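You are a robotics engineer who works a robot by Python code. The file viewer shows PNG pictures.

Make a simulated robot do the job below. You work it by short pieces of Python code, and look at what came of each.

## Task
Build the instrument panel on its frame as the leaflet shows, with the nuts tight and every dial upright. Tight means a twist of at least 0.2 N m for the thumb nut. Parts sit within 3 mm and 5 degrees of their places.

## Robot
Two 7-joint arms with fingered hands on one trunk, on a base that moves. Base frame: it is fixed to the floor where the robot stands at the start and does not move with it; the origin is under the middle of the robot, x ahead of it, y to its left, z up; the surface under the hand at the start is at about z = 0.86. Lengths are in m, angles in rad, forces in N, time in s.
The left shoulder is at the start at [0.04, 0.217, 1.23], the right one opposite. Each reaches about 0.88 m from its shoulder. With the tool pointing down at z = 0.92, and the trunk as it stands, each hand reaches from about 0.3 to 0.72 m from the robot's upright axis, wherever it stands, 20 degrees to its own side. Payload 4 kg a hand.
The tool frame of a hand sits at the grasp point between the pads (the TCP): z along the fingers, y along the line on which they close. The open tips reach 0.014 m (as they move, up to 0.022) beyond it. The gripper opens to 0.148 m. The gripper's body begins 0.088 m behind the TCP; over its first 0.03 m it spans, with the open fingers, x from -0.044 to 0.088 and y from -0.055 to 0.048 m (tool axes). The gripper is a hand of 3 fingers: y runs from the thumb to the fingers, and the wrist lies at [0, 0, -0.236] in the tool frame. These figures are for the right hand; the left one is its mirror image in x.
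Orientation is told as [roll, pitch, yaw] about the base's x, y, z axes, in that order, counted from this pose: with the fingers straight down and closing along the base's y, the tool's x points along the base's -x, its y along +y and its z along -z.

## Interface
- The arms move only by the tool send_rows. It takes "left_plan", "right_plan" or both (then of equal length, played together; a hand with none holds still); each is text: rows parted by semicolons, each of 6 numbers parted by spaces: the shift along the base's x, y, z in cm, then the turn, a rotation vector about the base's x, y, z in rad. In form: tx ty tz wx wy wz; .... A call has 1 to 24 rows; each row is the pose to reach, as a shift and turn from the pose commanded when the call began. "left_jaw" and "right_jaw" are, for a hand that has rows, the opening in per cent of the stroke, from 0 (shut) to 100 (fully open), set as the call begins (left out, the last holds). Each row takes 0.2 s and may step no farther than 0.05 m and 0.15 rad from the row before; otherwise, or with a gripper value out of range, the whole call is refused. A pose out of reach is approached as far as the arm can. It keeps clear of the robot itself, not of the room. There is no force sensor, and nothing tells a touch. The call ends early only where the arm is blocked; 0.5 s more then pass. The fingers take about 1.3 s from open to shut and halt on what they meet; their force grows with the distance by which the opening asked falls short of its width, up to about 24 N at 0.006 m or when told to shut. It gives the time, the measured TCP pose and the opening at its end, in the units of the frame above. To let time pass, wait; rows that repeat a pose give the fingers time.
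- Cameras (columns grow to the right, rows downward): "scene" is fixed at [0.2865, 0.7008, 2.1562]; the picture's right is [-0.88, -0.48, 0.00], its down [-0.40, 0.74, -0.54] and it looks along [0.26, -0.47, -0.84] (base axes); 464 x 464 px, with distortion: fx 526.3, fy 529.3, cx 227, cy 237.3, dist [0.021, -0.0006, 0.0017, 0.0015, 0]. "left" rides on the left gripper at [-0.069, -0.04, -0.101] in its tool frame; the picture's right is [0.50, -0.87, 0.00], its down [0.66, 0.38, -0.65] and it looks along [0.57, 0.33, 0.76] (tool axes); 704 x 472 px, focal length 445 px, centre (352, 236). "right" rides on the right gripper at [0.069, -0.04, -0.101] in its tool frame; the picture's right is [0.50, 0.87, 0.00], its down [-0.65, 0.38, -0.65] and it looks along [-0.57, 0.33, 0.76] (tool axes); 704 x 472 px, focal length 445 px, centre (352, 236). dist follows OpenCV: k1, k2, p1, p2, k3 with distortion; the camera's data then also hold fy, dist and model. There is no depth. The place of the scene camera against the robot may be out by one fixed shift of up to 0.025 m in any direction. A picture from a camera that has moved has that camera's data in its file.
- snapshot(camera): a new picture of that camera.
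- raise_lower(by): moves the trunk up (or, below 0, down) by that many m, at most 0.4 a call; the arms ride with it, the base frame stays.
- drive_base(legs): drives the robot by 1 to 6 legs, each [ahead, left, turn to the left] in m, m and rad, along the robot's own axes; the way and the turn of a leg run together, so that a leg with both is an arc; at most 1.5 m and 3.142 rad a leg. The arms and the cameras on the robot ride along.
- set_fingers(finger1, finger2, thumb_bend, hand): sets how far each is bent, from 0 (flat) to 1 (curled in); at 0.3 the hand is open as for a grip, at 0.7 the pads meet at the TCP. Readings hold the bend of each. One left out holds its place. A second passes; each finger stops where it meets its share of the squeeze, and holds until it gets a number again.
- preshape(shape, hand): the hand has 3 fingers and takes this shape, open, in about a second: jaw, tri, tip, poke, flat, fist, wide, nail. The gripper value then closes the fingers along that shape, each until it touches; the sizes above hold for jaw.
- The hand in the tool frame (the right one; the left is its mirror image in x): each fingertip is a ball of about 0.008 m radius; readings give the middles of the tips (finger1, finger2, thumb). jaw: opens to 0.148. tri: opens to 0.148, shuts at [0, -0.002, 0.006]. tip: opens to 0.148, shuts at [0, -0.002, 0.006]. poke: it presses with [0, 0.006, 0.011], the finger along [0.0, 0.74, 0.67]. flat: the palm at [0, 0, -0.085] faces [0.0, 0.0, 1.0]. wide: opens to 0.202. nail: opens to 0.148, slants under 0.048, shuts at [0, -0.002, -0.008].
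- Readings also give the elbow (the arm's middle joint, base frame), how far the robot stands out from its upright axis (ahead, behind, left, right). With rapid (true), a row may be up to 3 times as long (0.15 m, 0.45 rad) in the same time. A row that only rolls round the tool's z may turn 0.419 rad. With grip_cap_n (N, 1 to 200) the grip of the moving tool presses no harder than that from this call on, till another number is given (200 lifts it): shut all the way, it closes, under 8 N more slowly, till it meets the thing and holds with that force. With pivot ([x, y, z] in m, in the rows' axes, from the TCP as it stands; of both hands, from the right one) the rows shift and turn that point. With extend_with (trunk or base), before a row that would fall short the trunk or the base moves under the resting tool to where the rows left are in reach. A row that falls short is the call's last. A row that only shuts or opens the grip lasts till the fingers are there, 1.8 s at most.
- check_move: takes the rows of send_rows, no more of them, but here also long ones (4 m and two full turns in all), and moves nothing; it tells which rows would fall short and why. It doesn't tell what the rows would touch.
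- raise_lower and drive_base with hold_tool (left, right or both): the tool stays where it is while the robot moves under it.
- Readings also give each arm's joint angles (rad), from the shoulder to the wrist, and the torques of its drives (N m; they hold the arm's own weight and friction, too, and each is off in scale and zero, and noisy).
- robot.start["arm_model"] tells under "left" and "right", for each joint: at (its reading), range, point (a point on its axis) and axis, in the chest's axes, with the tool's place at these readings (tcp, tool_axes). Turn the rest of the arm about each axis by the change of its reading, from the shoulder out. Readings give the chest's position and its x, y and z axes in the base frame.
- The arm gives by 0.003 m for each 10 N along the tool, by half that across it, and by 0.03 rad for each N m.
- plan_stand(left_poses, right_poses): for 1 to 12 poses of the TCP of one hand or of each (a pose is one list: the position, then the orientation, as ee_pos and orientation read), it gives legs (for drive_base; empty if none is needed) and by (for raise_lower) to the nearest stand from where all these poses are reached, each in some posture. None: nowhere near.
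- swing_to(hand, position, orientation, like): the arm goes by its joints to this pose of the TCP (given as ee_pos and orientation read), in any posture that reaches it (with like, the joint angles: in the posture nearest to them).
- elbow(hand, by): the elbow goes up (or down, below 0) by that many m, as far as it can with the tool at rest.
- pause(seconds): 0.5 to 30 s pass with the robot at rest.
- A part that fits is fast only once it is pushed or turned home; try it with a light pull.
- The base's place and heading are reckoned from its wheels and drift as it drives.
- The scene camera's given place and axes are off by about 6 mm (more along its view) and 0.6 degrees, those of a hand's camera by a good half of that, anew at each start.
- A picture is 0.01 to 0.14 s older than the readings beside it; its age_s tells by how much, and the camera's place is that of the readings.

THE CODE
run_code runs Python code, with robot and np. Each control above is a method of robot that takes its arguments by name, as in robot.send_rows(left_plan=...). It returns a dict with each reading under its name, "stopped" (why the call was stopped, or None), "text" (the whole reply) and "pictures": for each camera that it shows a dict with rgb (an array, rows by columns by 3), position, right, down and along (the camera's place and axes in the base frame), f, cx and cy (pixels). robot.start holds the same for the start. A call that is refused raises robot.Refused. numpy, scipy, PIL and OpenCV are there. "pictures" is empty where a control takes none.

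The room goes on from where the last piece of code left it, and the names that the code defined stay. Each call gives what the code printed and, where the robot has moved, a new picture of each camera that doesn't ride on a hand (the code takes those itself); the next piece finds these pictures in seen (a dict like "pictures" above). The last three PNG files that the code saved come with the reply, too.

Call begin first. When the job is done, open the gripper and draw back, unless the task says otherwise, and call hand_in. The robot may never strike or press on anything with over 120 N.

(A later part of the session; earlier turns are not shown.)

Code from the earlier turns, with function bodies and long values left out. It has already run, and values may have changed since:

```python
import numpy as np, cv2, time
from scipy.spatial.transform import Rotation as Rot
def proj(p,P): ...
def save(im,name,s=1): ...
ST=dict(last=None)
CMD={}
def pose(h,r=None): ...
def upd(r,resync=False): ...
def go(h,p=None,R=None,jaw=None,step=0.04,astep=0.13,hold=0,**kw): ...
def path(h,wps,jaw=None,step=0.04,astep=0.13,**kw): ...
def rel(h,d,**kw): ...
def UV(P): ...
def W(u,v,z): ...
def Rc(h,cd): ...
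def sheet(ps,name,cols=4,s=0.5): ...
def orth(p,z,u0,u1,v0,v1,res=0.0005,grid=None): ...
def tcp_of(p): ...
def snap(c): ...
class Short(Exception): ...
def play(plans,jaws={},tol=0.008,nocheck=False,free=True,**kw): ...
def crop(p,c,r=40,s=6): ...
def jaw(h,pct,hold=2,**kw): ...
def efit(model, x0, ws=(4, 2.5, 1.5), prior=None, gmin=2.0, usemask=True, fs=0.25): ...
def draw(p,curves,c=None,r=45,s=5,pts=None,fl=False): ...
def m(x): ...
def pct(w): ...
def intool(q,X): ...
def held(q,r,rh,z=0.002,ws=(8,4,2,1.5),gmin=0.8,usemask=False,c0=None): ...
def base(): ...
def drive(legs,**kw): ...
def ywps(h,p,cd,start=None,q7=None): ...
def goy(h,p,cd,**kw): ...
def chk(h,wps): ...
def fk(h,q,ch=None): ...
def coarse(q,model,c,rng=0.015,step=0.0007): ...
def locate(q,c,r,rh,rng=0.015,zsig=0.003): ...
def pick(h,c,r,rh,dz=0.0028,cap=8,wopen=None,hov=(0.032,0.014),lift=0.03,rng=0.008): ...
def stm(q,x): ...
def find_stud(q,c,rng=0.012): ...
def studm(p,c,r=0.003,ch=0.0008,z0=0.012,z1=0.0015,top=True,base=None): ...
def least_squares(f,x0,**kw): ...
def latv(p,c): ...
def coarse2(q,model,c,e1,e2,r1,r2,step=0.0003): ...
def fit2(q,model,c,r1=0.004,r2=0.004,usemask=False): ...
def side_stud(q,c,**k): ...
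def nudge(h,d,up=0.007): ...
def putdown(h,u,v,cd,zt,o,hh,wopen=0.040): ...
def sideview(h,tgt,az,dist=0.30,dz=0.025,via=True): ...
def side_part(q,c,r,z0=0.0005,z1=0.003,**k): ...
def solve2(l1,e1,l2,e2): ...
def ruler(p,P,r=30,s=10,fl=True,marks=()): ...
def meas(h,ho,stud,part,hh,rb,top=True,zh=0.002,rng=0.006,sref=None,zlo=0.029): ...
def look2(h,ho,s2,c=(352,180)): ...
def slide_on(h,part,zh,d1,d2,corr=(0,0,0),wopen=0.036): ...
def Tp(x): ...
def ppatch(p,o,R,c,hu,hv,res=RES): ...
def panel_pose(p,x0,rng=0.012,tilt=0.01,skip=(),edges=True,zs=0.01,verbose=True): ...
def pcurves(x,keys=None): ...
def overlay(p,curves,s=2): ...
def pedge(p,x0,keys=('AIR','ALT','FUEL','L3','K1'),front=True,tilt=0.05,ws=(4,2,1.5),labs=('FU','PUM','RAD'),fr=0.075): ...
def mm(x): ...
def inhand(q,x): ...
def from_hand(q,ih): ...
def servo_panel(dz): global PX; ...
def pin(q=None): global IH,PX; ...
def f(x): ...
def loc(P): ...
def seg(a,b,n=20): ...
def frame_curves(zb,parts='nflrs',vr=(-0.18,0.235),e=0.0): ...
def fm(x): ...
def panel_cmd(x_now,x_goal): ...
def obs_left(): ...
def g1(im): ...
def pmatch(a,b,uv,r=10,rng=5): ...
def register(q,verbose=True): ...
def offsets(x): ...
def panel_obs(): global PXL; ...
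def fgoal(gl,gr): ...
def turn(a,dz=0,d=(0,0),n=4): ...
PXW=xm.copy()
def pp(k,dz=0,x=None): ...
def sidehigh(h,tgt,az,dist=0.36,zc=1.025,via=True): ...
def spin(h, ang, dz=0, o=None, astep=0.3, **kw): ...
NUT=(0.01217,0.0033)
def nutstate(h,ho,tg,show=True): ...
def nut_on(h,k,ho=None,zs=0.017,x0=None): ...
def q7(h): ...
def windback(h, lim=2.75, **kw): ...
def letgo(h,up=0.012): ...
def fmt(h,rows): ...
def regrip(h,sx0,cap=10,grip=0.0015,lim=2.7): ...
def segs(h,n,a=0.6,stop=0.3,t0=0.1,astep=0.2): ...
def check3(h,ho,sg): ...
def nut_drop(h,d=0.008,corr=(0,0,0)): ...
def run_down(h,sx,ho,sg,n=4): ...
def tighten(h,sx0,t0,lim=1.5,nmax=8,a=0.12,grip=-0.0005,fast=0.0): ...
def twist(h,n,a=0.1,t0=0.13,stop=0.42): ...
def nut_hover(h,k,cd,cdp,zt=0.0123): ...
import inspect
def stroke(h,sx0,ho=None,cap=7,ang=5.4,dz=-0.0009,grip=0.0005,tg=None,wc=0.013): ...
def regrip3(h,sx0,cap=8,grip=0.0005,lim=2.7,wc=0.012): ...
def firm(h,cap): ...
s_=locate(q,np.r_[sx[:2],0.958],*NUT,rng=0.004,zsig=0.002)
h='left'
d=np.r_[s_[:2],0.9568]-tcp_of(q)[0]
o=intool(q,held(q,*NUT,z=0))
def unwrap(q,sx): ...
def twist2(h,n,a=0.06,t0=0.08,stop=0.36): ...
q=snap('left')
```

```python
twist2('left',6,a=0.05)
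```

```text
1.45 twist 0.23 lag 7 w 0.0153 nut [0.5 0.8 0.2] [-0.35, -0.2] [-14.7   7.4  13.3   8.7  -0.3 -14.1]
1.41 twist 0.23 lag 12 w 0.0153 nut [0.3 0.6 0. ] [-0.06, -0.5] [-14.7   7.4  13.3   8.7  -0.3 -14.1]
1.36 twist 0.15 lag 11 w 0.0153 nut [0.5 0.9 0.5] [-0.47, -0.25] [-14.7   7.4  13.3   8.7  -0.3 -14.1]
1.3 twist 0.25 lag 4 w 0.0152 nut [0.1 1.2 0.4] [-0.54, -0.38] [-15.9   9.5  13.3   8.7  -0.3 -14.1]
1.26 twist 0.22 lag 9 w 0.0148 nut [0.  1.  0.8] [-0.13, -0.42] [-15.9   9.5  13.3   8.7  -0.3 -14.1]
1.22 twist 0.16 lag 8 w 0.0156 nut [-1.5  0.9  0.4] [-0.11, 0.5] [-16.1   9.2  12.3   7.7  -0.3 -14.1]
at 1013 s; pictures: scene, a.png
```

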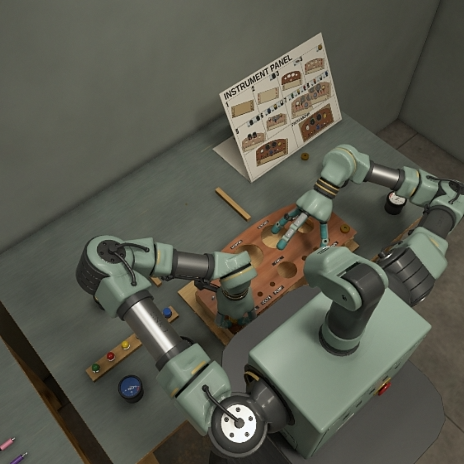

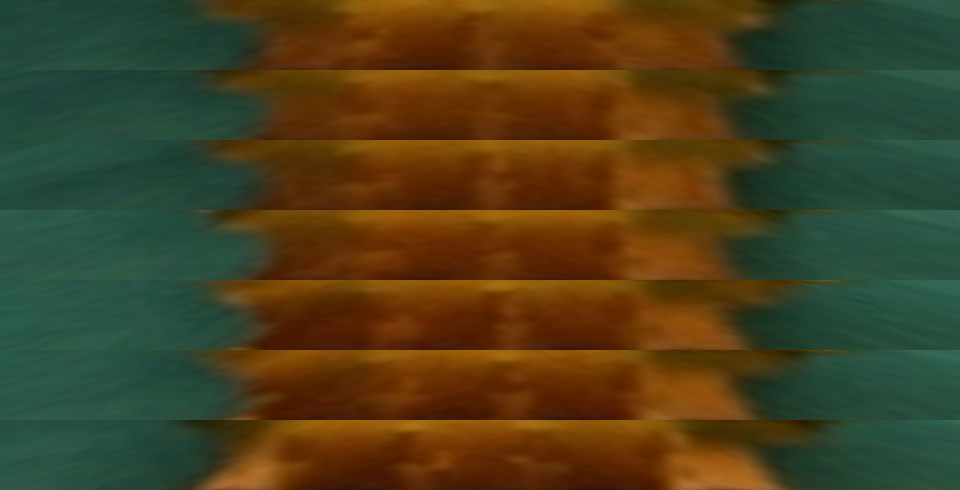

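```python
h='left'
jaw(h,pct(0.020),hold=2,grip_cap_n=6); letgo(h); windback(h,2.0)
q=snap(h); s_=locate(q,np.r_[s_[:2],0.957],*NUT,rng=0.004,zsig=0.002); print(UV(s_),efit.q,coarse.s)
d=s_-tcp_of(q)[0]; rel(h,[d[0],d[1],d[2]+0.0005],step=0.004)
jaw(h,pct(0.012),hold=5,grip_cap_n=7); q=snap(h); o=intool(q,held(q,*NUT,z=0)); print('w',ST['last'][h+'_width'],'held',(o*1000).round(1),ST['last'][h+'_joint torques'])
def firm(h,cap,short=0.007):
    w=ST['last'][h+'_width']
    jaw(h,pct(max(w-short,0.006)),hold=3,grip_cap_n=cap); q=snap(h); o=intool(q,held(q,*NUT,z=0)); print('cap',cap,'w',ST['last'][h+'_width'],'held',(o*1000).round(1),ST['last'][h+'_joint torques'])
    assert np.hypot(*o[:2])<0.0025
    return q
firm(h,12); q=firm(h,17); save(crop(q,(352,205),70,5),'b')
```

```text
[0.4133 0.4106 0.9565] (0.2, 89, 90) 0.162
w 0.0199 held [-0.1 -0.2  0.2] [16.01, 0.08, 4.87, 0.76, -0.14, 0.06, 0.16]
cap 12 w 0.0193 held [-0.1 -0.2  0.3] [16.15, -0.08, 4.78, 0.92, -0.11, 0.1, 0.16]
cap 17 w 0.0197 held [-0.3 -0.2 -0.1] [16.16, -0.6, 4.86, 0.71, -0.03, 0.14, 0.15]
at 1022 s; pictures: scene, b.png
```

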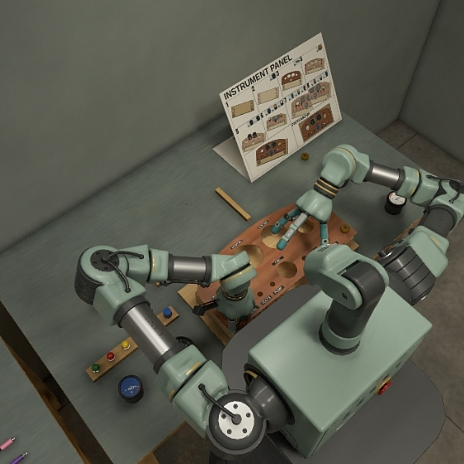

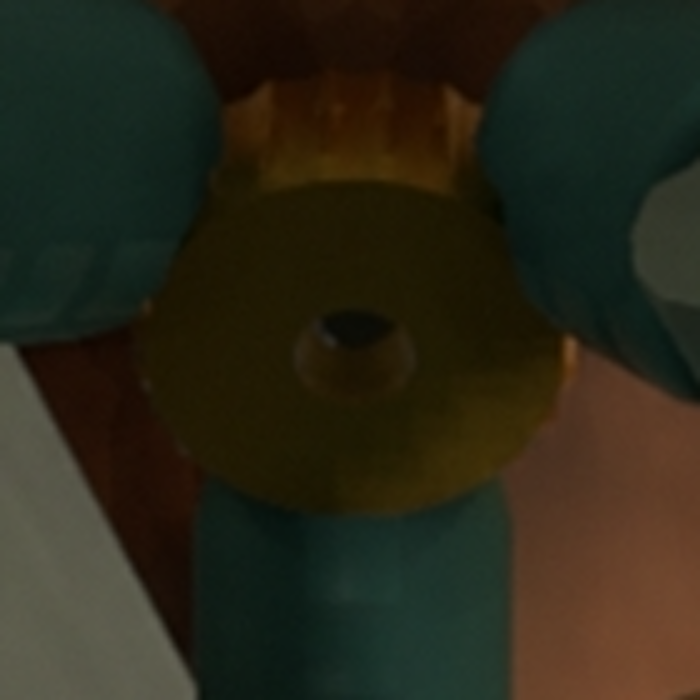

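```python
twist2('left',10,a=0.06,stop=0.36)
```

```text
1.89 twist 0.03 lag 1 w 0.0193 nut [-0.  -0.3 -0.1] [-0.41, -0.12] [-13.6   8.5  14.9   8.3   0.4 -17.4]
1.84 twist 0.07 lag 6 w 0.0192 nut [ 0.3 -0.1 -0.1] [-0.11, -0.15] [-14.   10.7  15.5   7.    0.4 -16.1]
1.79 twist 0.13 lag 7 w 0.0192 nut [ 0.4 -0.1 -0. ] [-0.23, -0.17] [-14.   10.7  15.5   7.   -0.2 -17.3]
1.73 twist 0.14 lag 5 w 0.0192 nut [-0.1  0.1 -0.2] [-0.22, -0.1] [-13.8  10.4  15.5   7.    0.6 -16.4]
1.67 twist 0.17 lag 4 w 0.0194 nut [-1.5 -0.  -0.2] [-0.03, 0.59] [-15.3  10.7  13.8   6.5  -0.1 -16.3]
1.62 twist 0.25 lag 11 w 0.0197 nut [-1.6 -0.1 -0.1] [-0.1, 0.86] [-15.3  10.7  14.2   6.4  -0.1 -16.3]
1.56 twist 0.05 lag 0 w 0.0194 nut [-0.4 -2.2  0.2] [-1.29, 0.3] [-13.4   7.2   3.9  14.3   0.1 -17.1]
1.51 twist -0.02 lag 0 w 0.0192 nut [-2.9 -1.8 -3.9] [-1.74, -0.09] [-11.5   6.2   6.9  11.6   0.5 -17.6]
at 1030 s; pictures: scene, a.png
```

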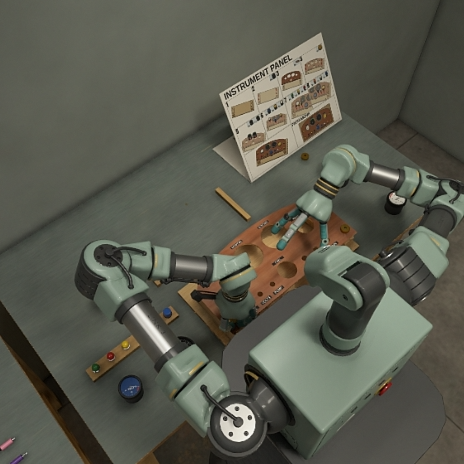

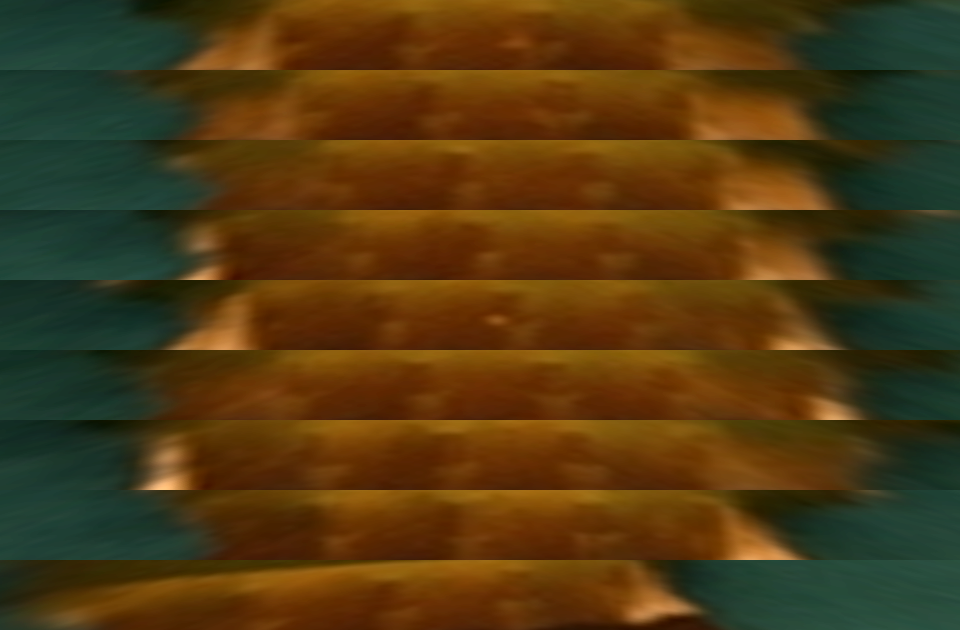

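```python
h='left'
jaw(h,pct(0.021),hold=2,grip_cap_n=4); print(ST['last'][h+'_fingertips'],ST['last'][h+'_joint torques'])
q0=snap(h)
jaw(h,pct(0.028),hold=2); print(ST['last'][h+'_fingertips'],ST['last'][h+'_joint torques'])
rel(h,[0,0,0.016],step=0.004); jaw(h,pct(0.040),hold=2); print(ST['last'][h+'_fingertips'],ST['last'][h+'_joint torques'])
q=snap(h); s_=locate(q,np.r_[s_[:2],0.957],*NUT,rng=0.004,zsig=0.002); print(UV(s_),efit.q,coarse.s)
sheet([crop(q0,(352,205),75,5),draw(q,[P for _,P in efit.last[0]],proj(q,s_),75,5)],'a',2,1)
```

```text
[[-0.015, 0.0103, 0.0063], [0.0072, 0.015, 0.0043], [0.0005, -0.0182, 0.0059]] [17.45, 0.31, 4.9, -0.88, -0.99, 0.06, 0.12]
[[-0.0171, 0.0102, 0.0052], [0.0126, 0.0135, 0.0046], [0.001, -0.0209, 0.0061]] [15.92, -0.15, 4.66, 0.75, -0.09, 0.13, 0.15]
[[-0.0245, 0.0145, 0.0066], [0.0237, 0.0139, 0.0056], [-0.0004, -0.0283, 0.0061]] [15.86, -0.14, 4.59, 0.52, -0.06, 0.15, 0.13]
[0.4121 0.4118 0.9571] (0.15, 87, 90) 0.157
at 1034 s; pictures: scene, a.png
```

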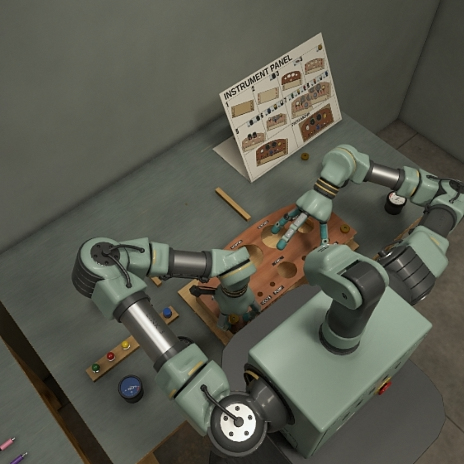

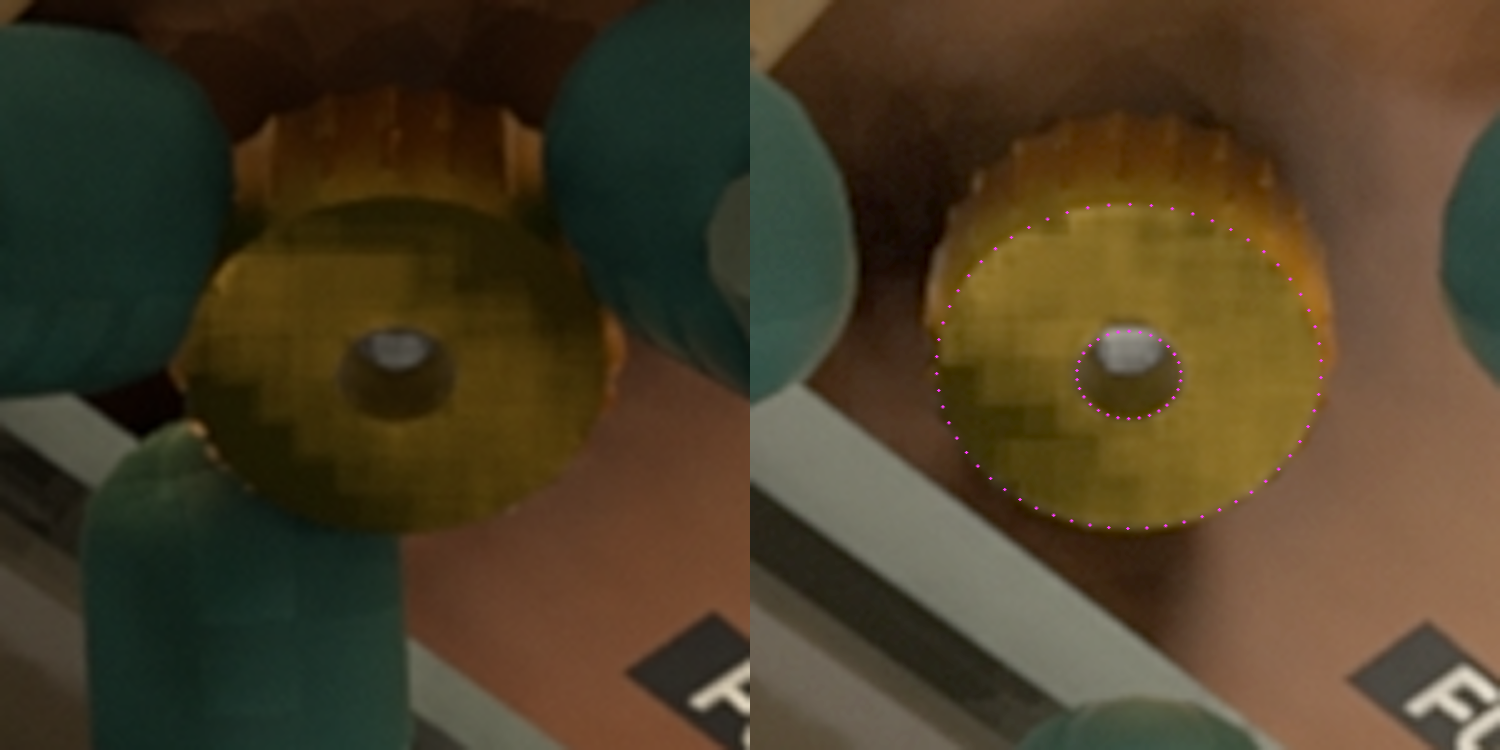

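```python
h='left'
windback(h,2.4)
q=snap(h); s_=locate(q,np.r_[s_[:2],0.957],*NUT,rng=0.004,zsig=0.002); print(UV(s_),efit.q,coarse.s)
d=s_-tcp_of(q)[0]; rel(h,[d[0],d[1],d[2]+0.001],step=0.004)
def yaw_of(h): R=pose(h)[1]; return np.degrees(np.arctan2(R[1,1],R[0,1]))
for i in range(9):
    jaw(h,pct(0.012),hold=4,grip_cap_n=6); q=snap(h); o=intool(q,held(q,*NUT,z=0)); T=np.array(ST['last'][h+'_fingertips'])
    print(round(yaw_of(h)),'w',ST['last'][h+'_width'],'held',(o*1000).round(1),'radii',(np.hypot(*(T[:,:2]-o[:2]).T)*1000-8).round(1),T[:,2])
    jaw(h,pct(0.036),hold=3)
    if i<8: play({h:spin(h,-np.radians(15),astep=0.14)})
```

```text
[0.4134 0.4104 0.9557] (0.22, 90, 90) 0.148
-163 w 0.019 held [ 0.8 -0.5  0.8] radii [9.4 8.8 7.7] [0.0047 0.0057 0.0059]
-178 w 0.019 held [-0.4 -0.5 -0.5] radii [8.5 7.9 7.1] [0.0048 0.0051 0.0054]
167 w 0.0194 held [-0.9 -0.2 -0.5] radii [8.3 8.2 7.7] [0.0063 0.0053 0.0048]
152 w 0.0181 held [-0.6  0.5  0.1] radii [8.6 9.1 8.7] [0.0062 0.0052 0.005 ]
137 w 0.0187 held [-0.3  0.7 -0.3] radii [8.3 8.4 8.7] [0.0053 0.0054 0.0058]
122 w 0.0154 held [-0.6  1.5  0.3] radii [7.2 6.  7.4] [0.006  0.0052 0.0053]
107 w 0.0192 held [-0.1  1.3  0.1] radii [9.1 8.5 9.3] [0.0066 0.0058 0.0053]
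92 w 0.0216 held [-0.2  1.  -0.6] radii [9.4 9.2 9.7] [0.0059 0.0047 0.0057]
77 w 0.0235 held [ 0.2  1.4 -0.3] radii [11.6  9.5 11.4] [0.0062 0.0053 0.005 ]
at 1074 s; pictures: scene
```

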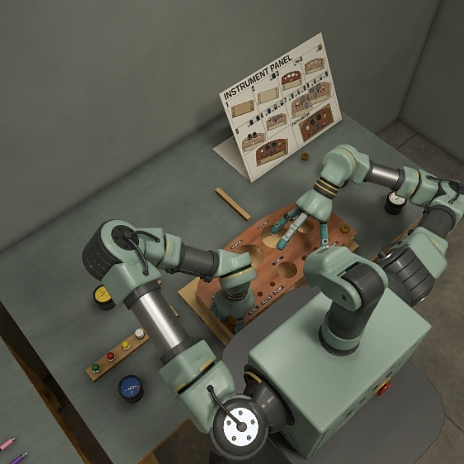

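```python
jaw('left',pct(0.040),hold=2); rel('left',[0,0,0.10],step=0.02)
rel('right',[0,0,0.09],step=0.03)
goy('left',W(0.50,0.62,1.10),90,step=0.04)
print(UV(pose('left')[0]),UV(pose('right')[0]),q7('left'),q7('right'))
for cd in [0,45,90,135,180,-45,-90,-135]:
    try: print(cd,chk('right',[(W(0.47,0.30,1.10),Rc('right',cd)),(W(0.412,0.411,1.02),Rc('right',cd)),(W(0.412,0.411,0.957),Rc('right',cd))]))
    except Exception as e: print(cd,'E',str(e)[:200])
```

```text
[0.5002 0.6213 1.0994] [0.4524 0.1836 1.1097] 1.34 0.667
0 every row is in reach
45 every row is in reach
90 every row is in reach
135 right hand would fall short: row 1, 2, 3 (row 1: joint 4 at its end (1 is at the shoulder); short by 0.072 m and 1.571 rad; another posture of the arm reaches the last pose; with extend_with the robot looks for a place from which the rows are in reach)
180 right hand would fall short: row 3 (row 3: joint 5, 7 at its end (1 is at the shoulder); short by 0.041 m and 0.0 rad; another posture of the arm reaches the last pose; with extend_with the robot looks for a place from which the rows are in reach)
-45 every row is in reach
-90 every row is in reach
-135 every row is in reach
at 1081 s; pictures: scene
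```

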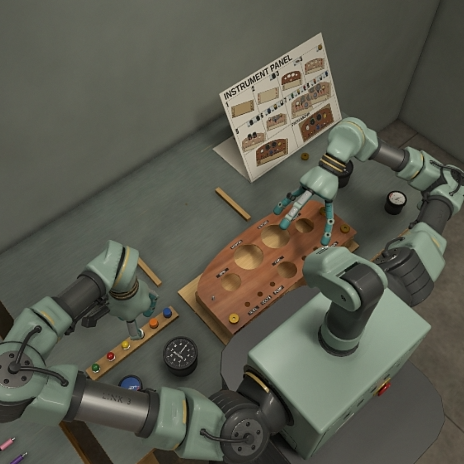

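```python
h='right'
path(h,[(W(0.47,0.30,1.10),Rc(h,0))],step=0.04)
upd(robot.preshape(shape='tri',hand=h),True); jaw(h,pct(0.040),hold=2)
path(h,[(W(0.412,0.411,1.02),Rc(h,0))],step=0.03); go(h,W(0.412,0.411,0.985),step=0.01)
q=snap(h); s_=locate(q,W(0.412,0.411,0.957),*NUT,rng=0.008,zsig=0.003); print(UV(s_),efit.q,coarse.s); cs=[P for _,P in efit.last[0]]
xr=panel_pose(q,PXW,rng=0.008,tilt=0.002); print(xr, None if xr is None else UV(pp('LN',0.016,xr)))
save(draw(q,cs,proj(q,s_),75,5),'a'); print(q7(h),ST['last']['right_joint torques'])
```

```text
[0.4135 0.4121 0.9566] (0.13, 86, 90) 0.158
few labels ['VOL']
None None
0.281 [15.87, -1.57, 7.45, -1.26, -0.18, -0.19, 0.07]
at 1092 s; pictures: scene, a.png
```

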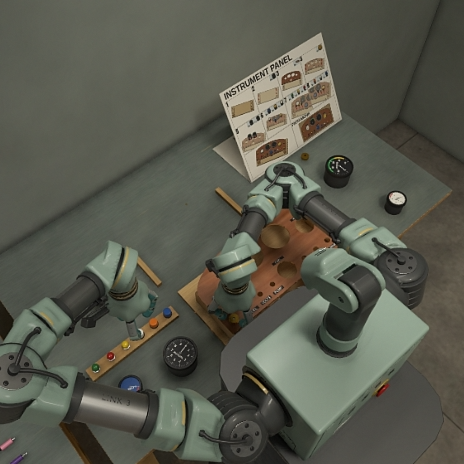

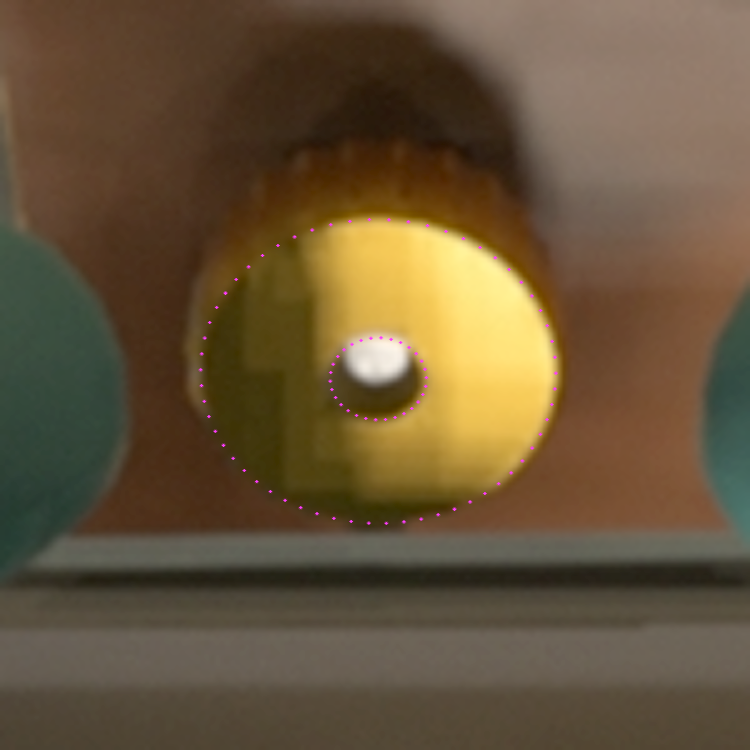

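```python
h='right'
d=s_-tcp_of(q)[0]; rel(h,[d[0],d[1],d[2]+0.012],step=0.006)
q=snap(h); s_=locate(q,s_,*NUT,rng=0.004,zsig=0.002); print(UV(s_),efit.q,coarse.s)
d=s_-tcp_of(q)[0]; rel(h,[d[0],d[1],d[2]+0.0005],step=0.004)
play({h:spin(h,-0.1,astep=0.05)},free=False); print('free baseline',ST['last'][h+'_joint torques'][6]); play({h:spin(h,-0.1,astep=0.05)},free=False); print('free baseline',ST['last'][h+'_joint torques'][6])
jaw(h,pct(0.012),hold=4,grip_cap_n=8); q=snap(h); o=intool(q,held(q,*NUT,z=0)); print('w',ST['last'][h+'_width'],'held',(o*1000).round(1),ST['last'][h+'_joint torques'])
firm(h,12); firm(h,16)
def twist2(h,n,a=0.06,t0=0.08,stop=0.36):
    sg_=1 if h=='right' else -1; ims=[]; w0=ST['last'][h+'_width']; T0=np.array(ST['last'][h+'_fingertips'])[:,:2]; tm=0
    q=snap(h); s=held(q,*NUT,z=0); ims.append(unwrap(q,s))
    for i in range(n):
        play({h:spin(h,-a,astep=0.05)},free=False)
        tq=ST['last'][h+'_joint torques']; t=sg_*(tq[6]-t0); ea=Rot.from_matrix(pose(h)[1]@CMD[h][1].T).as_rotvec()[2]; w=ST['last'][h+'_width']; T=np.array(ST['last'][h+'_fingertips'])[:,:2]
        q=snap(h); s=held(q,*NUT,z=0); o=intool(q,s); ims.append(unwrap(q,s)); tm=max(tm,t)
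        print(round(q7(h),2),'twist',round(t,2),'lag',round(ea*1000),'w',w,'nut',(o*1000).round(1),tq[4:6],T.ravel()*1000)
        if t>stop or w<w0-0.003 or np.hypot(*o[:2])>0.0025 or np.abs(T-T0).max()>0.005 or t<tm-0.15: break
    save(np.vstack(ims),'a')
twist2(h,10,a=0.06,t0=0.13,stop=0.36)
```

```text
[0.4129 0.4116 0.9567] (0.24, 88, 90) 0.177
free baseline 0.07
free baseline 0.1
w 0.0205 held [-0.2 -0.  -0.1] [16.3, -2.11, 8.18, -0.17, 0.04, -0.07, 0.04]
cap 12 w 0.0196 held [-0.2  0.  -0. ] [16.41, -2.31, 8.24, -0.01, 0.06, -0.05, 0.04]
cap 16 w 0.0196 held [-0.3  0.3  0.1] [16.42, -1.66, 8.38, 0.24, 0.3, 0.08, 0.0]
0.5 twist 0.0 lag 2 w 0.0195 nut [-0.3 -0.   0.4] [0.18, 0.48] [ 14.9   7.9 -15.1   8.5  -1.  -16.1]
0.55 twist 0.1 lag 6 w 0.02 nut [-0.2 -0.2 -0.2] [0.24, 1.01] [ 14.6   8.1 -15.1   8.5  -1.  -16.1]
0.64 twist 0.15 lag 4 w 0.0201 nut [ 0.  -0.1 -0.1] [0.42, 0.75] [ 15.4   6.8 -12.4   9.3  -1.  -16.1]
0.68 twist 0.27 lag 8 w 0.0201 nut [-0.7  0.2  0.5] [0.24, 1.02] [ 15.4   6.8 -12.4   9.3  -1.  -16.1]
0.73 twist 0.25 lag 8 w 0.0199 nut [-0.2 -0.1 -0.1] [0.26, 0.75] [ 15.4   6.8 -12.4   9.3  -1.  -16.1]
0.78 twist 0.33 lag 13 w 0.0205 nut [-0.2 -0.2 -0.4] [0.32, 0.9] [ 13.7   8.7 -14.2   9.1  -1.  -16.1]
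0.87 twist 0.35 lag 8 w 0.0207 nut [-0.5 -0.3 -0.1] [0.35, 0.55] [ 13.7   8.7 -13.3   7.9  -1.  -16.1]
0.92 twist 0.37 lag 13 w 0.0207 nut [-0.5 -0.4 -0.2] [0.36, 0.86] [ 13.7   8.7 -13.3   7.9  -1.  -16.1]
at 1106 s; pictures: scene, a.png
```

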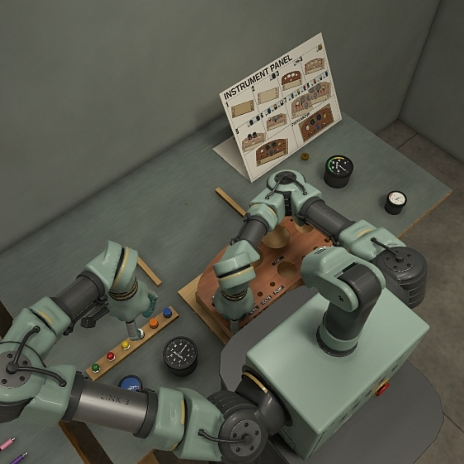

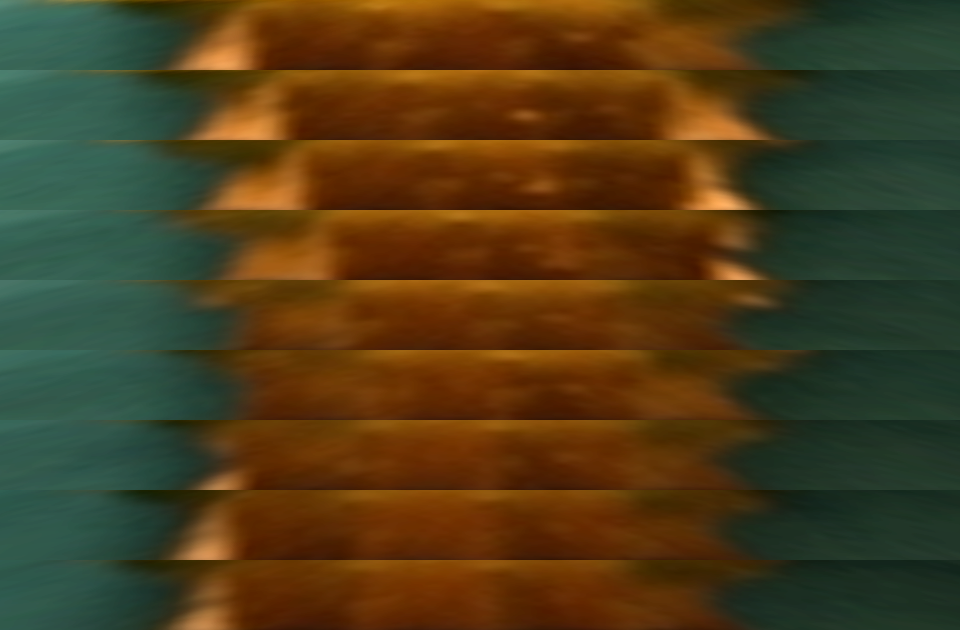

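```python
h='right'
jaw(h,pct(0.022),hold=2,grip_cap_n=5); letgo(h,0.02); rel(h,[0,0,0.10],step=0.025)
path(h,[(W(0.50,0.15,1.12),Rc(h,0))],step=0.04)
print(base(),q7('right'),UV(pose('left')[0]))
print(ST['last']['text'][:1500])
```

```text
base u,v,head [0.1254 0.4045] 0.9 trunk [-0.424, 0.082] [0.483, 0.276, 0.525, 0.58]
None -0.572 [0.5002 0.6217 1.0992]
clock: 1113.7
left_ee_pos: [0.6898, 0.4011, 1.0992]
left_orientation: [0.003, 0.0, 1.726]
left_width: 0.041
left_shape: tri
left_bend: [0.59, 0.59, 0.59]
left_fingertips: [[-0.0241, 0.0141, 0.0061], [0.024, 0.0139, 0.0061], [0.0002, -0.0281, 0.0047]]
left_joint angles: [2.285, 0.752, -2.203, 2.229, -1.623, 1.422, 1.347]
left_joint torques: [14.02, -4.85, 4.53, -1.65, -0.07, 0.12, 0.11]
left_elbow: [0.6677, 0.6664, 1.4272]
right_ee_pos: [0.5199, -0.0417, 1.1209]
right_orientation: [-0.003, -0.005, 2.247]
right_width: 0.0397
right_shape: tri
right_bend: [0.59, 0.59, 0.59]
right_fingertips: [[0.0242, 0.0143, 0.0057], [-0.0245, 0.014, 0.0053], [-0.0007, -0.0277, 0.0057]]
right_joint angles: [1.749, 1.021, -1.408, 2.218, -2.073, 2.19, -0.572]
right_joint torques: [12.86, -3.64, 8.06, -2.46, -0.03, -0.16, 0.1]
right_elbow: [0.3201, -0.23, 1.2958]
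right joints allow a turn about the tool's z of: [4.014, -2.443]
trunk travel left (down, up): [-0.424, 0.082]
robot x, y, heading: [0.262, 0.3327, -0.351]
stands out: [0.483, 0.276, 0.525, 0.58]
chest position: [0.2647, 0.3354, 1.2542]
chest axes: [[0.9382, -0.3462, -0.0038], [0.3462, 0.9382, 0.0003], [0.0035, -0.0016, 1.0]]
at 1114 s; pictures: scene
```

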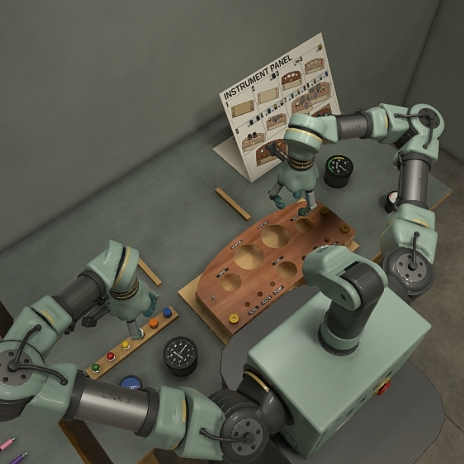

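```python
drive([[-0.003,-0.205,0]]); base()
h='right'
print(UV(pose(h)[0]),UV(pose('left')[0]))
for cd in [180,150,-150,120,-120]:
    try: print(cd,chk(h,[(W(0.62,-0.10,1.06),Rc(h,cd)),(W(0.70,-0.16,0.99),Rc(h,cd)),(W(0.726,-0.16,0.877),Rc(h,cd))]))
    except Exception as e: print(cd,'E',str(e)[:200])
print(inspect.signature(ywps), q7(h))
```

```text
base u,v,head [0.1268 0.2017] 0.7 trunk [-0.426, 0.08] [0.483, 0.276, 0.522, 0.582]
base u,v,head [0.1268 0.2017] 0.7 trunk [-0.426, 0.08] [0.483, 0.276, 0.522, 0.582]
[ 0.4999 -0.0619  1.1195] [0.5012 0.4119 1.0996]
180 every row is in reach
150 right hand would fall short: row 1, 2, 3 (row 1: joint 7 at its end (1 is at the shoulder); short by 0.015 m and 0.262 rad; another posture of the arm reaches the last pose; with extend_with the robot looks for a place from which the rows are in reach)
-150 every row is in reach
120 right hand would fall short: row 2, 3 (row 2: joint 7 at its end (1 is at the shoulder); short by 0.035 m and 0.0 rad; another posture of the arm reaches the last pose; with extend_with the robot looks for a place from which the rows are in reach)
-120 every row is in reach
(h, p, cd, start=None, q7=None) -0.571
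at 1116 s; pictures: scene
```

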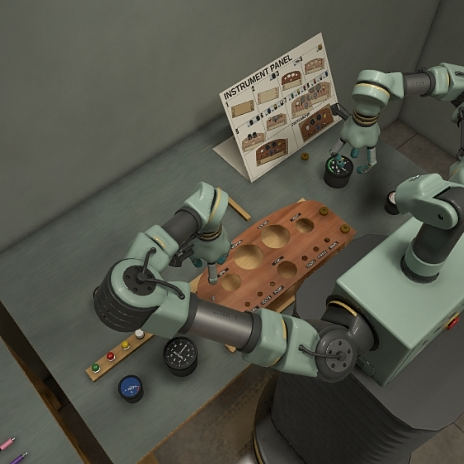

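```python
h='right'
goy(h,W(0.66,-0.12,1.06),-120,step=0.04); go(h,W(0.70,-0.155,0.98),step=0.02)
q=snap(h); n4=locate(q,W(0.726,-0.16,0.875),*NUT,rng=0.02,zsig=0.002); print(UV(n4),efit.q,coarse.s)
save(draw(q,[P for _,P in efit.last[0]],(352,236),236,2),'a')
save(orth(q,0.859,0.55,0.85,-0.31,-0.01,res=0.0004,grid=0.05),'b')
```

```text
[ 0.7325 -0.1537  0.8739] (0.13, 83, 90) 0.212
at 1122 s; pictures: scene, a.png, b.png
```

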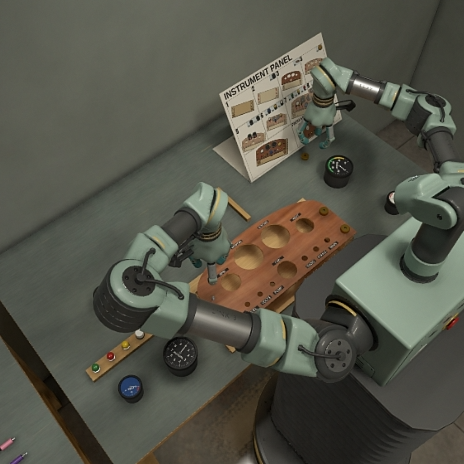

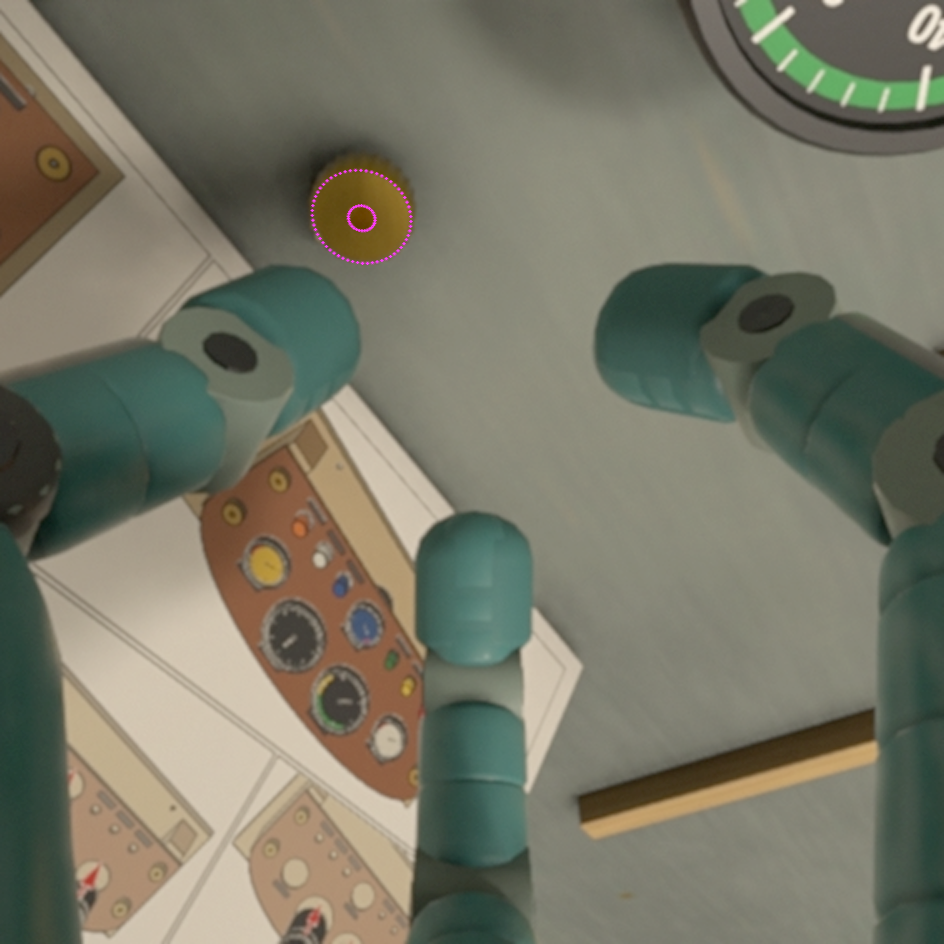

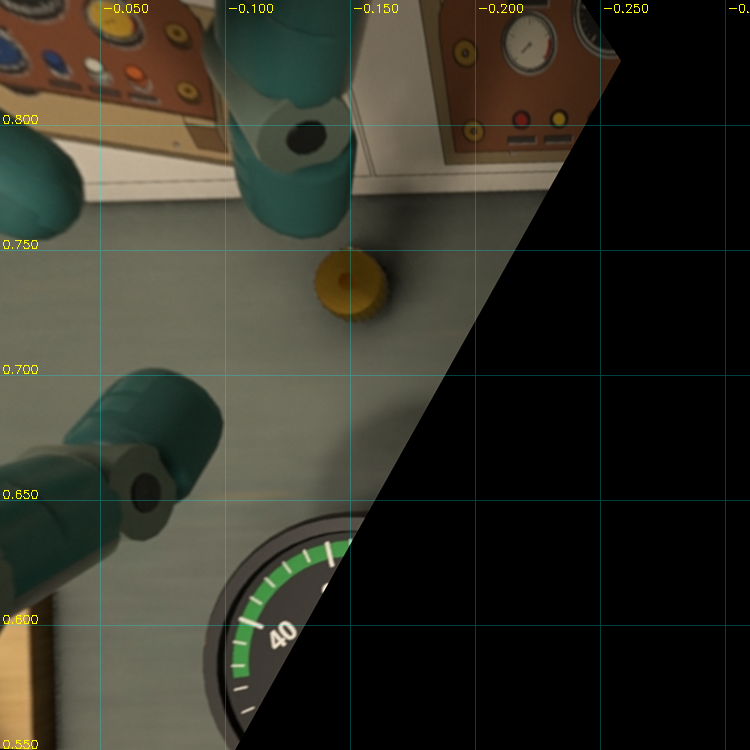

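```python
h='right'
go(h,n4+[0,0,0.05],step=0.02)
r_=pick(h,n4,*NUT,dz=0.002,cap=7,wopen=0.038)
q=snap(h); sx=held(q,*NUT,z=0); print((intool(q,sx)*1000).round(2),efit.q,ST['last'][h+'_width'])
save(draw(q,[P for _,P in efit.last[0]],(352,205),110,4),'a')
```

```text
obj [ 0.7317 -0.1547  0.874 ] rel [ -2.2  -2.2 -33.2] (0.13, 88, 90) 0.222
obj [ 0.7318 -0.1539  0.8735] rel [  0.8   0.  -14. ] (0.12, 85, 90) 0.199
right tri w 0.0219 bend [0.64, 0.65, 0.64] tips [[16.7, 8.9, 6.8], [-16.0, 9.2, 6.4], [-0.3, -19.1, 6.3]] r [18.9 18.5 19.1]
held [-0.02 -0.89 -0.79] (0.14, 83, 90)
right tri w 0.0218 bend [0.64, 0.65, 0.64] tips [[16.7, 8.9, 6.8], [-16.0, 9.2, 6.4], [-0.3, -19.1, 6.3]] r [18.9 18.5 19.1]
[ 0.04 -0.93 -0.86] (0.13, 85, 90) 0.0218
at 1130 s; pictures: scene, a.png
```

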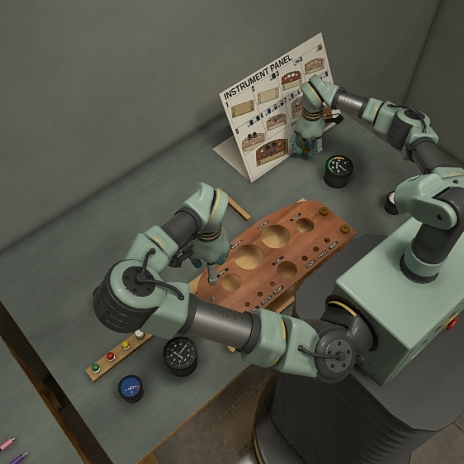

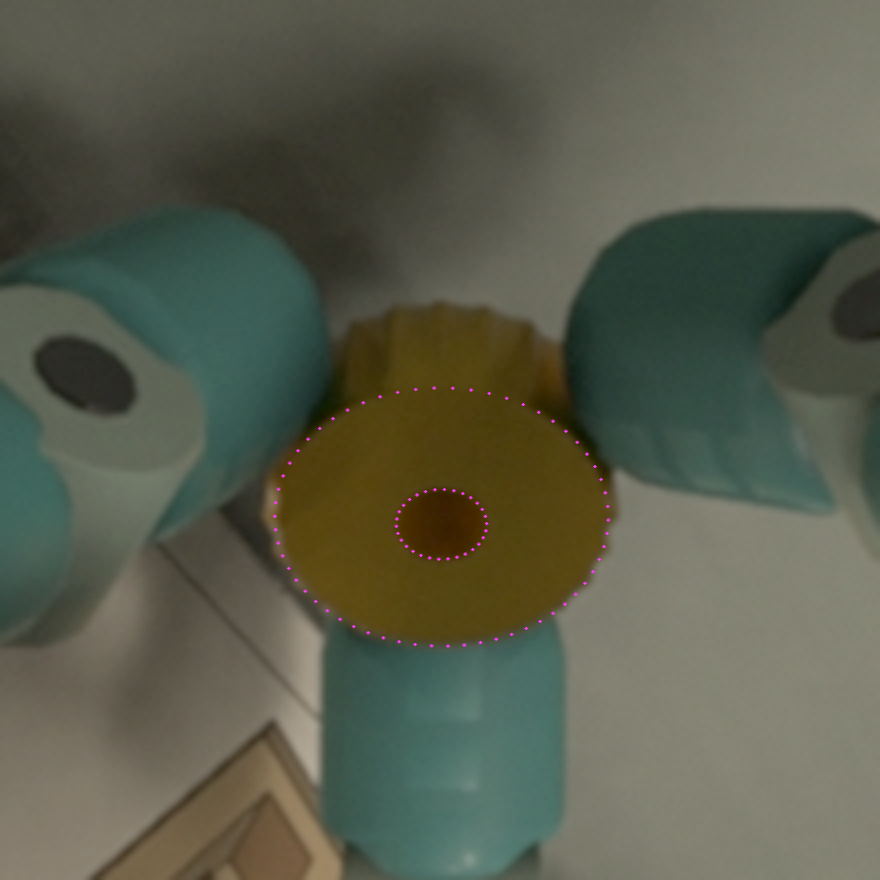

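```python
h='right'
path(h,[(W(0.70,-0.15,0.98),None),(W(0.55,-0.08,1.08),None)],step=0.025)
path('left',[(W(0.50,0.50,1.12),None)],step=0.04)
drive([[0.0,0.13,0]])
for az in [90,75,60,45]:
    try:
        sidehigh('left',W(0.494,0.413,0.955),az); print('ok',az); break
    except Short as e: print(az,str(e)[:300])
print(UV(pose('left')[0]),UV(pose('right')[0]))
ql=snap('left'); save(draw(ql,[],(352,236),236,1.5,fl=True),'a'); print(UV(np.array(ql['position'])))
```

```text
base u,v,head [0.1202 0.3326] 0.9 trunk [-0.426, 0.08] [0.48, 0.276, 0.593, 0.574]
observer tips [[0.47, 0.649, 1.005], [0.494, 0.622, 1.036], [0.518, 0.65, 1.006]]
ok 90
[0.4935 0.6424 1.0199] [0.5477 0.0529 1.0806]
[0.4939 0.7709 1.0283]
at 1141 s; pictures: scene, a.png
```

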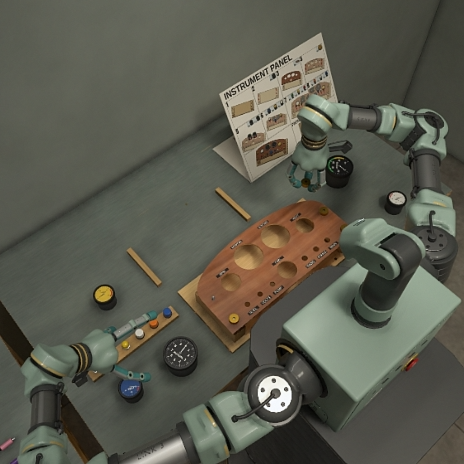

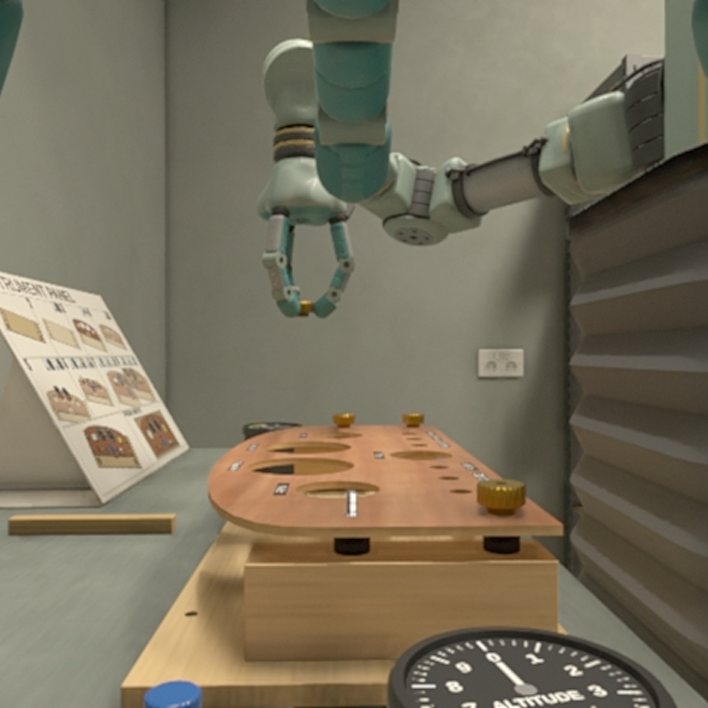

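```python
h='right'
goy(h,W(0.50,0.36,1.05),60,step=0.03); go(h,W(0.494,0.413,1.02),step=0.02)
q=snap(h); xr=panel_pose(q,PXW,rng=0.012,tilt=0.002); print(xr,PXW)
PXW=np.array(xr)
sg,d,im=nut_hover(h,'LF',-30,60)
ql=snap('left'); sheet([im,cv2.resize(draw(ql,[],proj(ql,sg+[0,0,0.015]),37.5,10,fl=True),(750,750))],'a',2,1)
```

```text
labels ['FU', 'FU2', 'VOL'] rms 0.05 pose [ 0.4593  0.2075  0.9416  0.03   -0.0026 -0.001 ]
[ 0.45931189  0.207522    0.94155378  0.02996823 -0.00258647 -0.00100343] [ 0.45801149  0.2076856   0.94364408  0.01999663 -0.00267669 -0.00120686]
labels ['AIR', 'FU', 'FU2', 'VOL'] rms 0.08 pose [ 0.4609  0.2087  0.9425  0.0272 -0.0008  0.0003]
stud [0.4953 0.414  0.9546] [0.4953 0.4147 0.9546] (0.17, 37, 37)
held [ 1.3  -1.46 -3.02] (0.28, 81, 90) nut-stud [-1.9 -0.7 41.3]
held [ 0.19 -0.72 -1.27] (0.22, 93, 90) nut-stud [-3.7  0.4 22. ] lat 1.51 [-0.5035 -0.864   0.    ]
Traceback (most recent call last):
  File "code149", line 6, in <module>
    ql=snap('left'); sheet([im,cv2.resize(draw(ql,[],proj(ql,sg+[0,0,0.015]),37.5,10,fl=True),(750,750))],'a',2,1)
                                          ~~~~^^^^^^^^^^^^^^^^^^^^^^^^^^^^^^^^^^^^^^^^^^^^^^^
  File "code29", line 40, in draw
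    c=np.round(proj(p,np.vstack(curves).mean(0)) if c is None else c).astype(int); im=crop(p,c,r,s).copy()
                                                                                      ~~~~^^^^^^^^^
  File "code26", line 23, in crop
    c=np.round(c).astype(int); im=cv2.copyMakeBorder(p['rgb'],r,r,r,r,cv2.BORDER_CONSTANT)[c[1]:c[1]+2*r,c[0]:c[0]+2*r]
                                  ~~~~~~~~~~~~~~~~~~^^^^^^^^^^^^^^^^^^^^^^^^^^^^^^^^^^^^^^
cv2.error: OpenCV(4.12.0) :-1: error: (-5:Bad argument) in function 'copyMakeBorder'
> Overload resolution failed:
>  - Argument 'top' is required to be an integer
>  - Argument 'top' is required to be an integer
at 1155 s; pictures: scene
```

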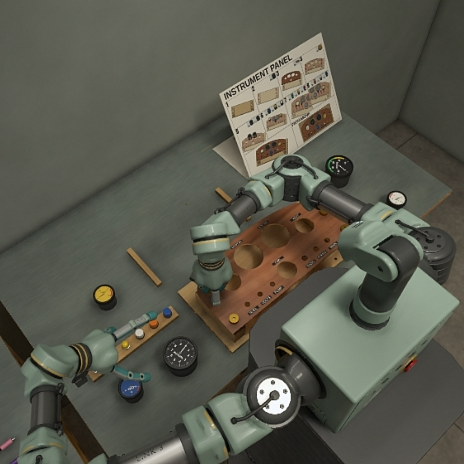

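```python
ql=snap('left'); sheet([im,cv2.resize(draw(ql,[],proj(ql,sg+[0,0,0.015]),38,10,fl=True),(750,750))],'a',2,1); print(UV(sg),UV(np.array(ql['right'])))
```

```text
[0.4931 0.4137 0.9534] [ 1.     -0.0033  0.0061]
at 1155 s; pictures: a.png
```

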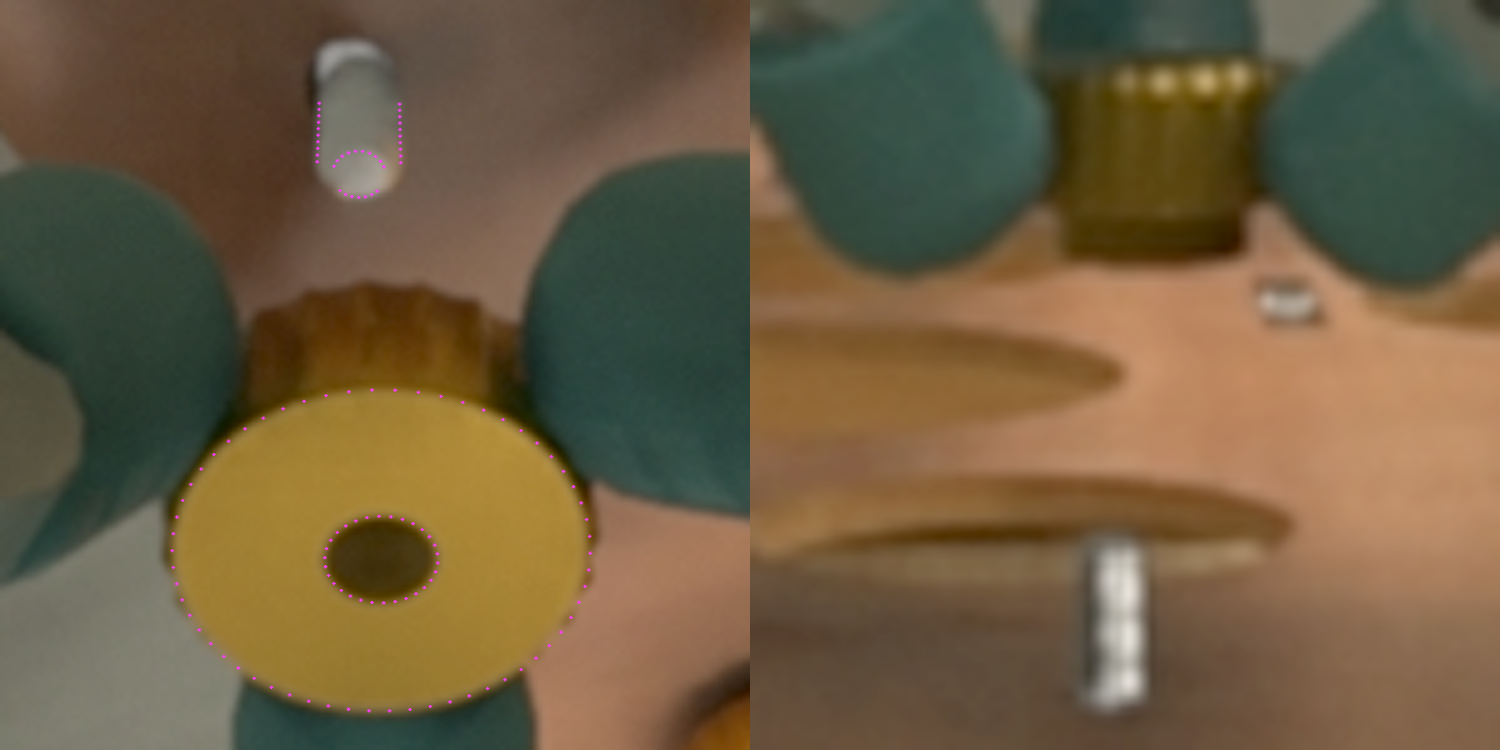

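```python
nudge('right',W(0.0034,-0.0003,-0.020)); check3('right','left',sg)
```

```text
held [ 0.31 -0.93 -1.54] (0.3, 93, 90)
at 1156 s; pictures: scene, a.png
```

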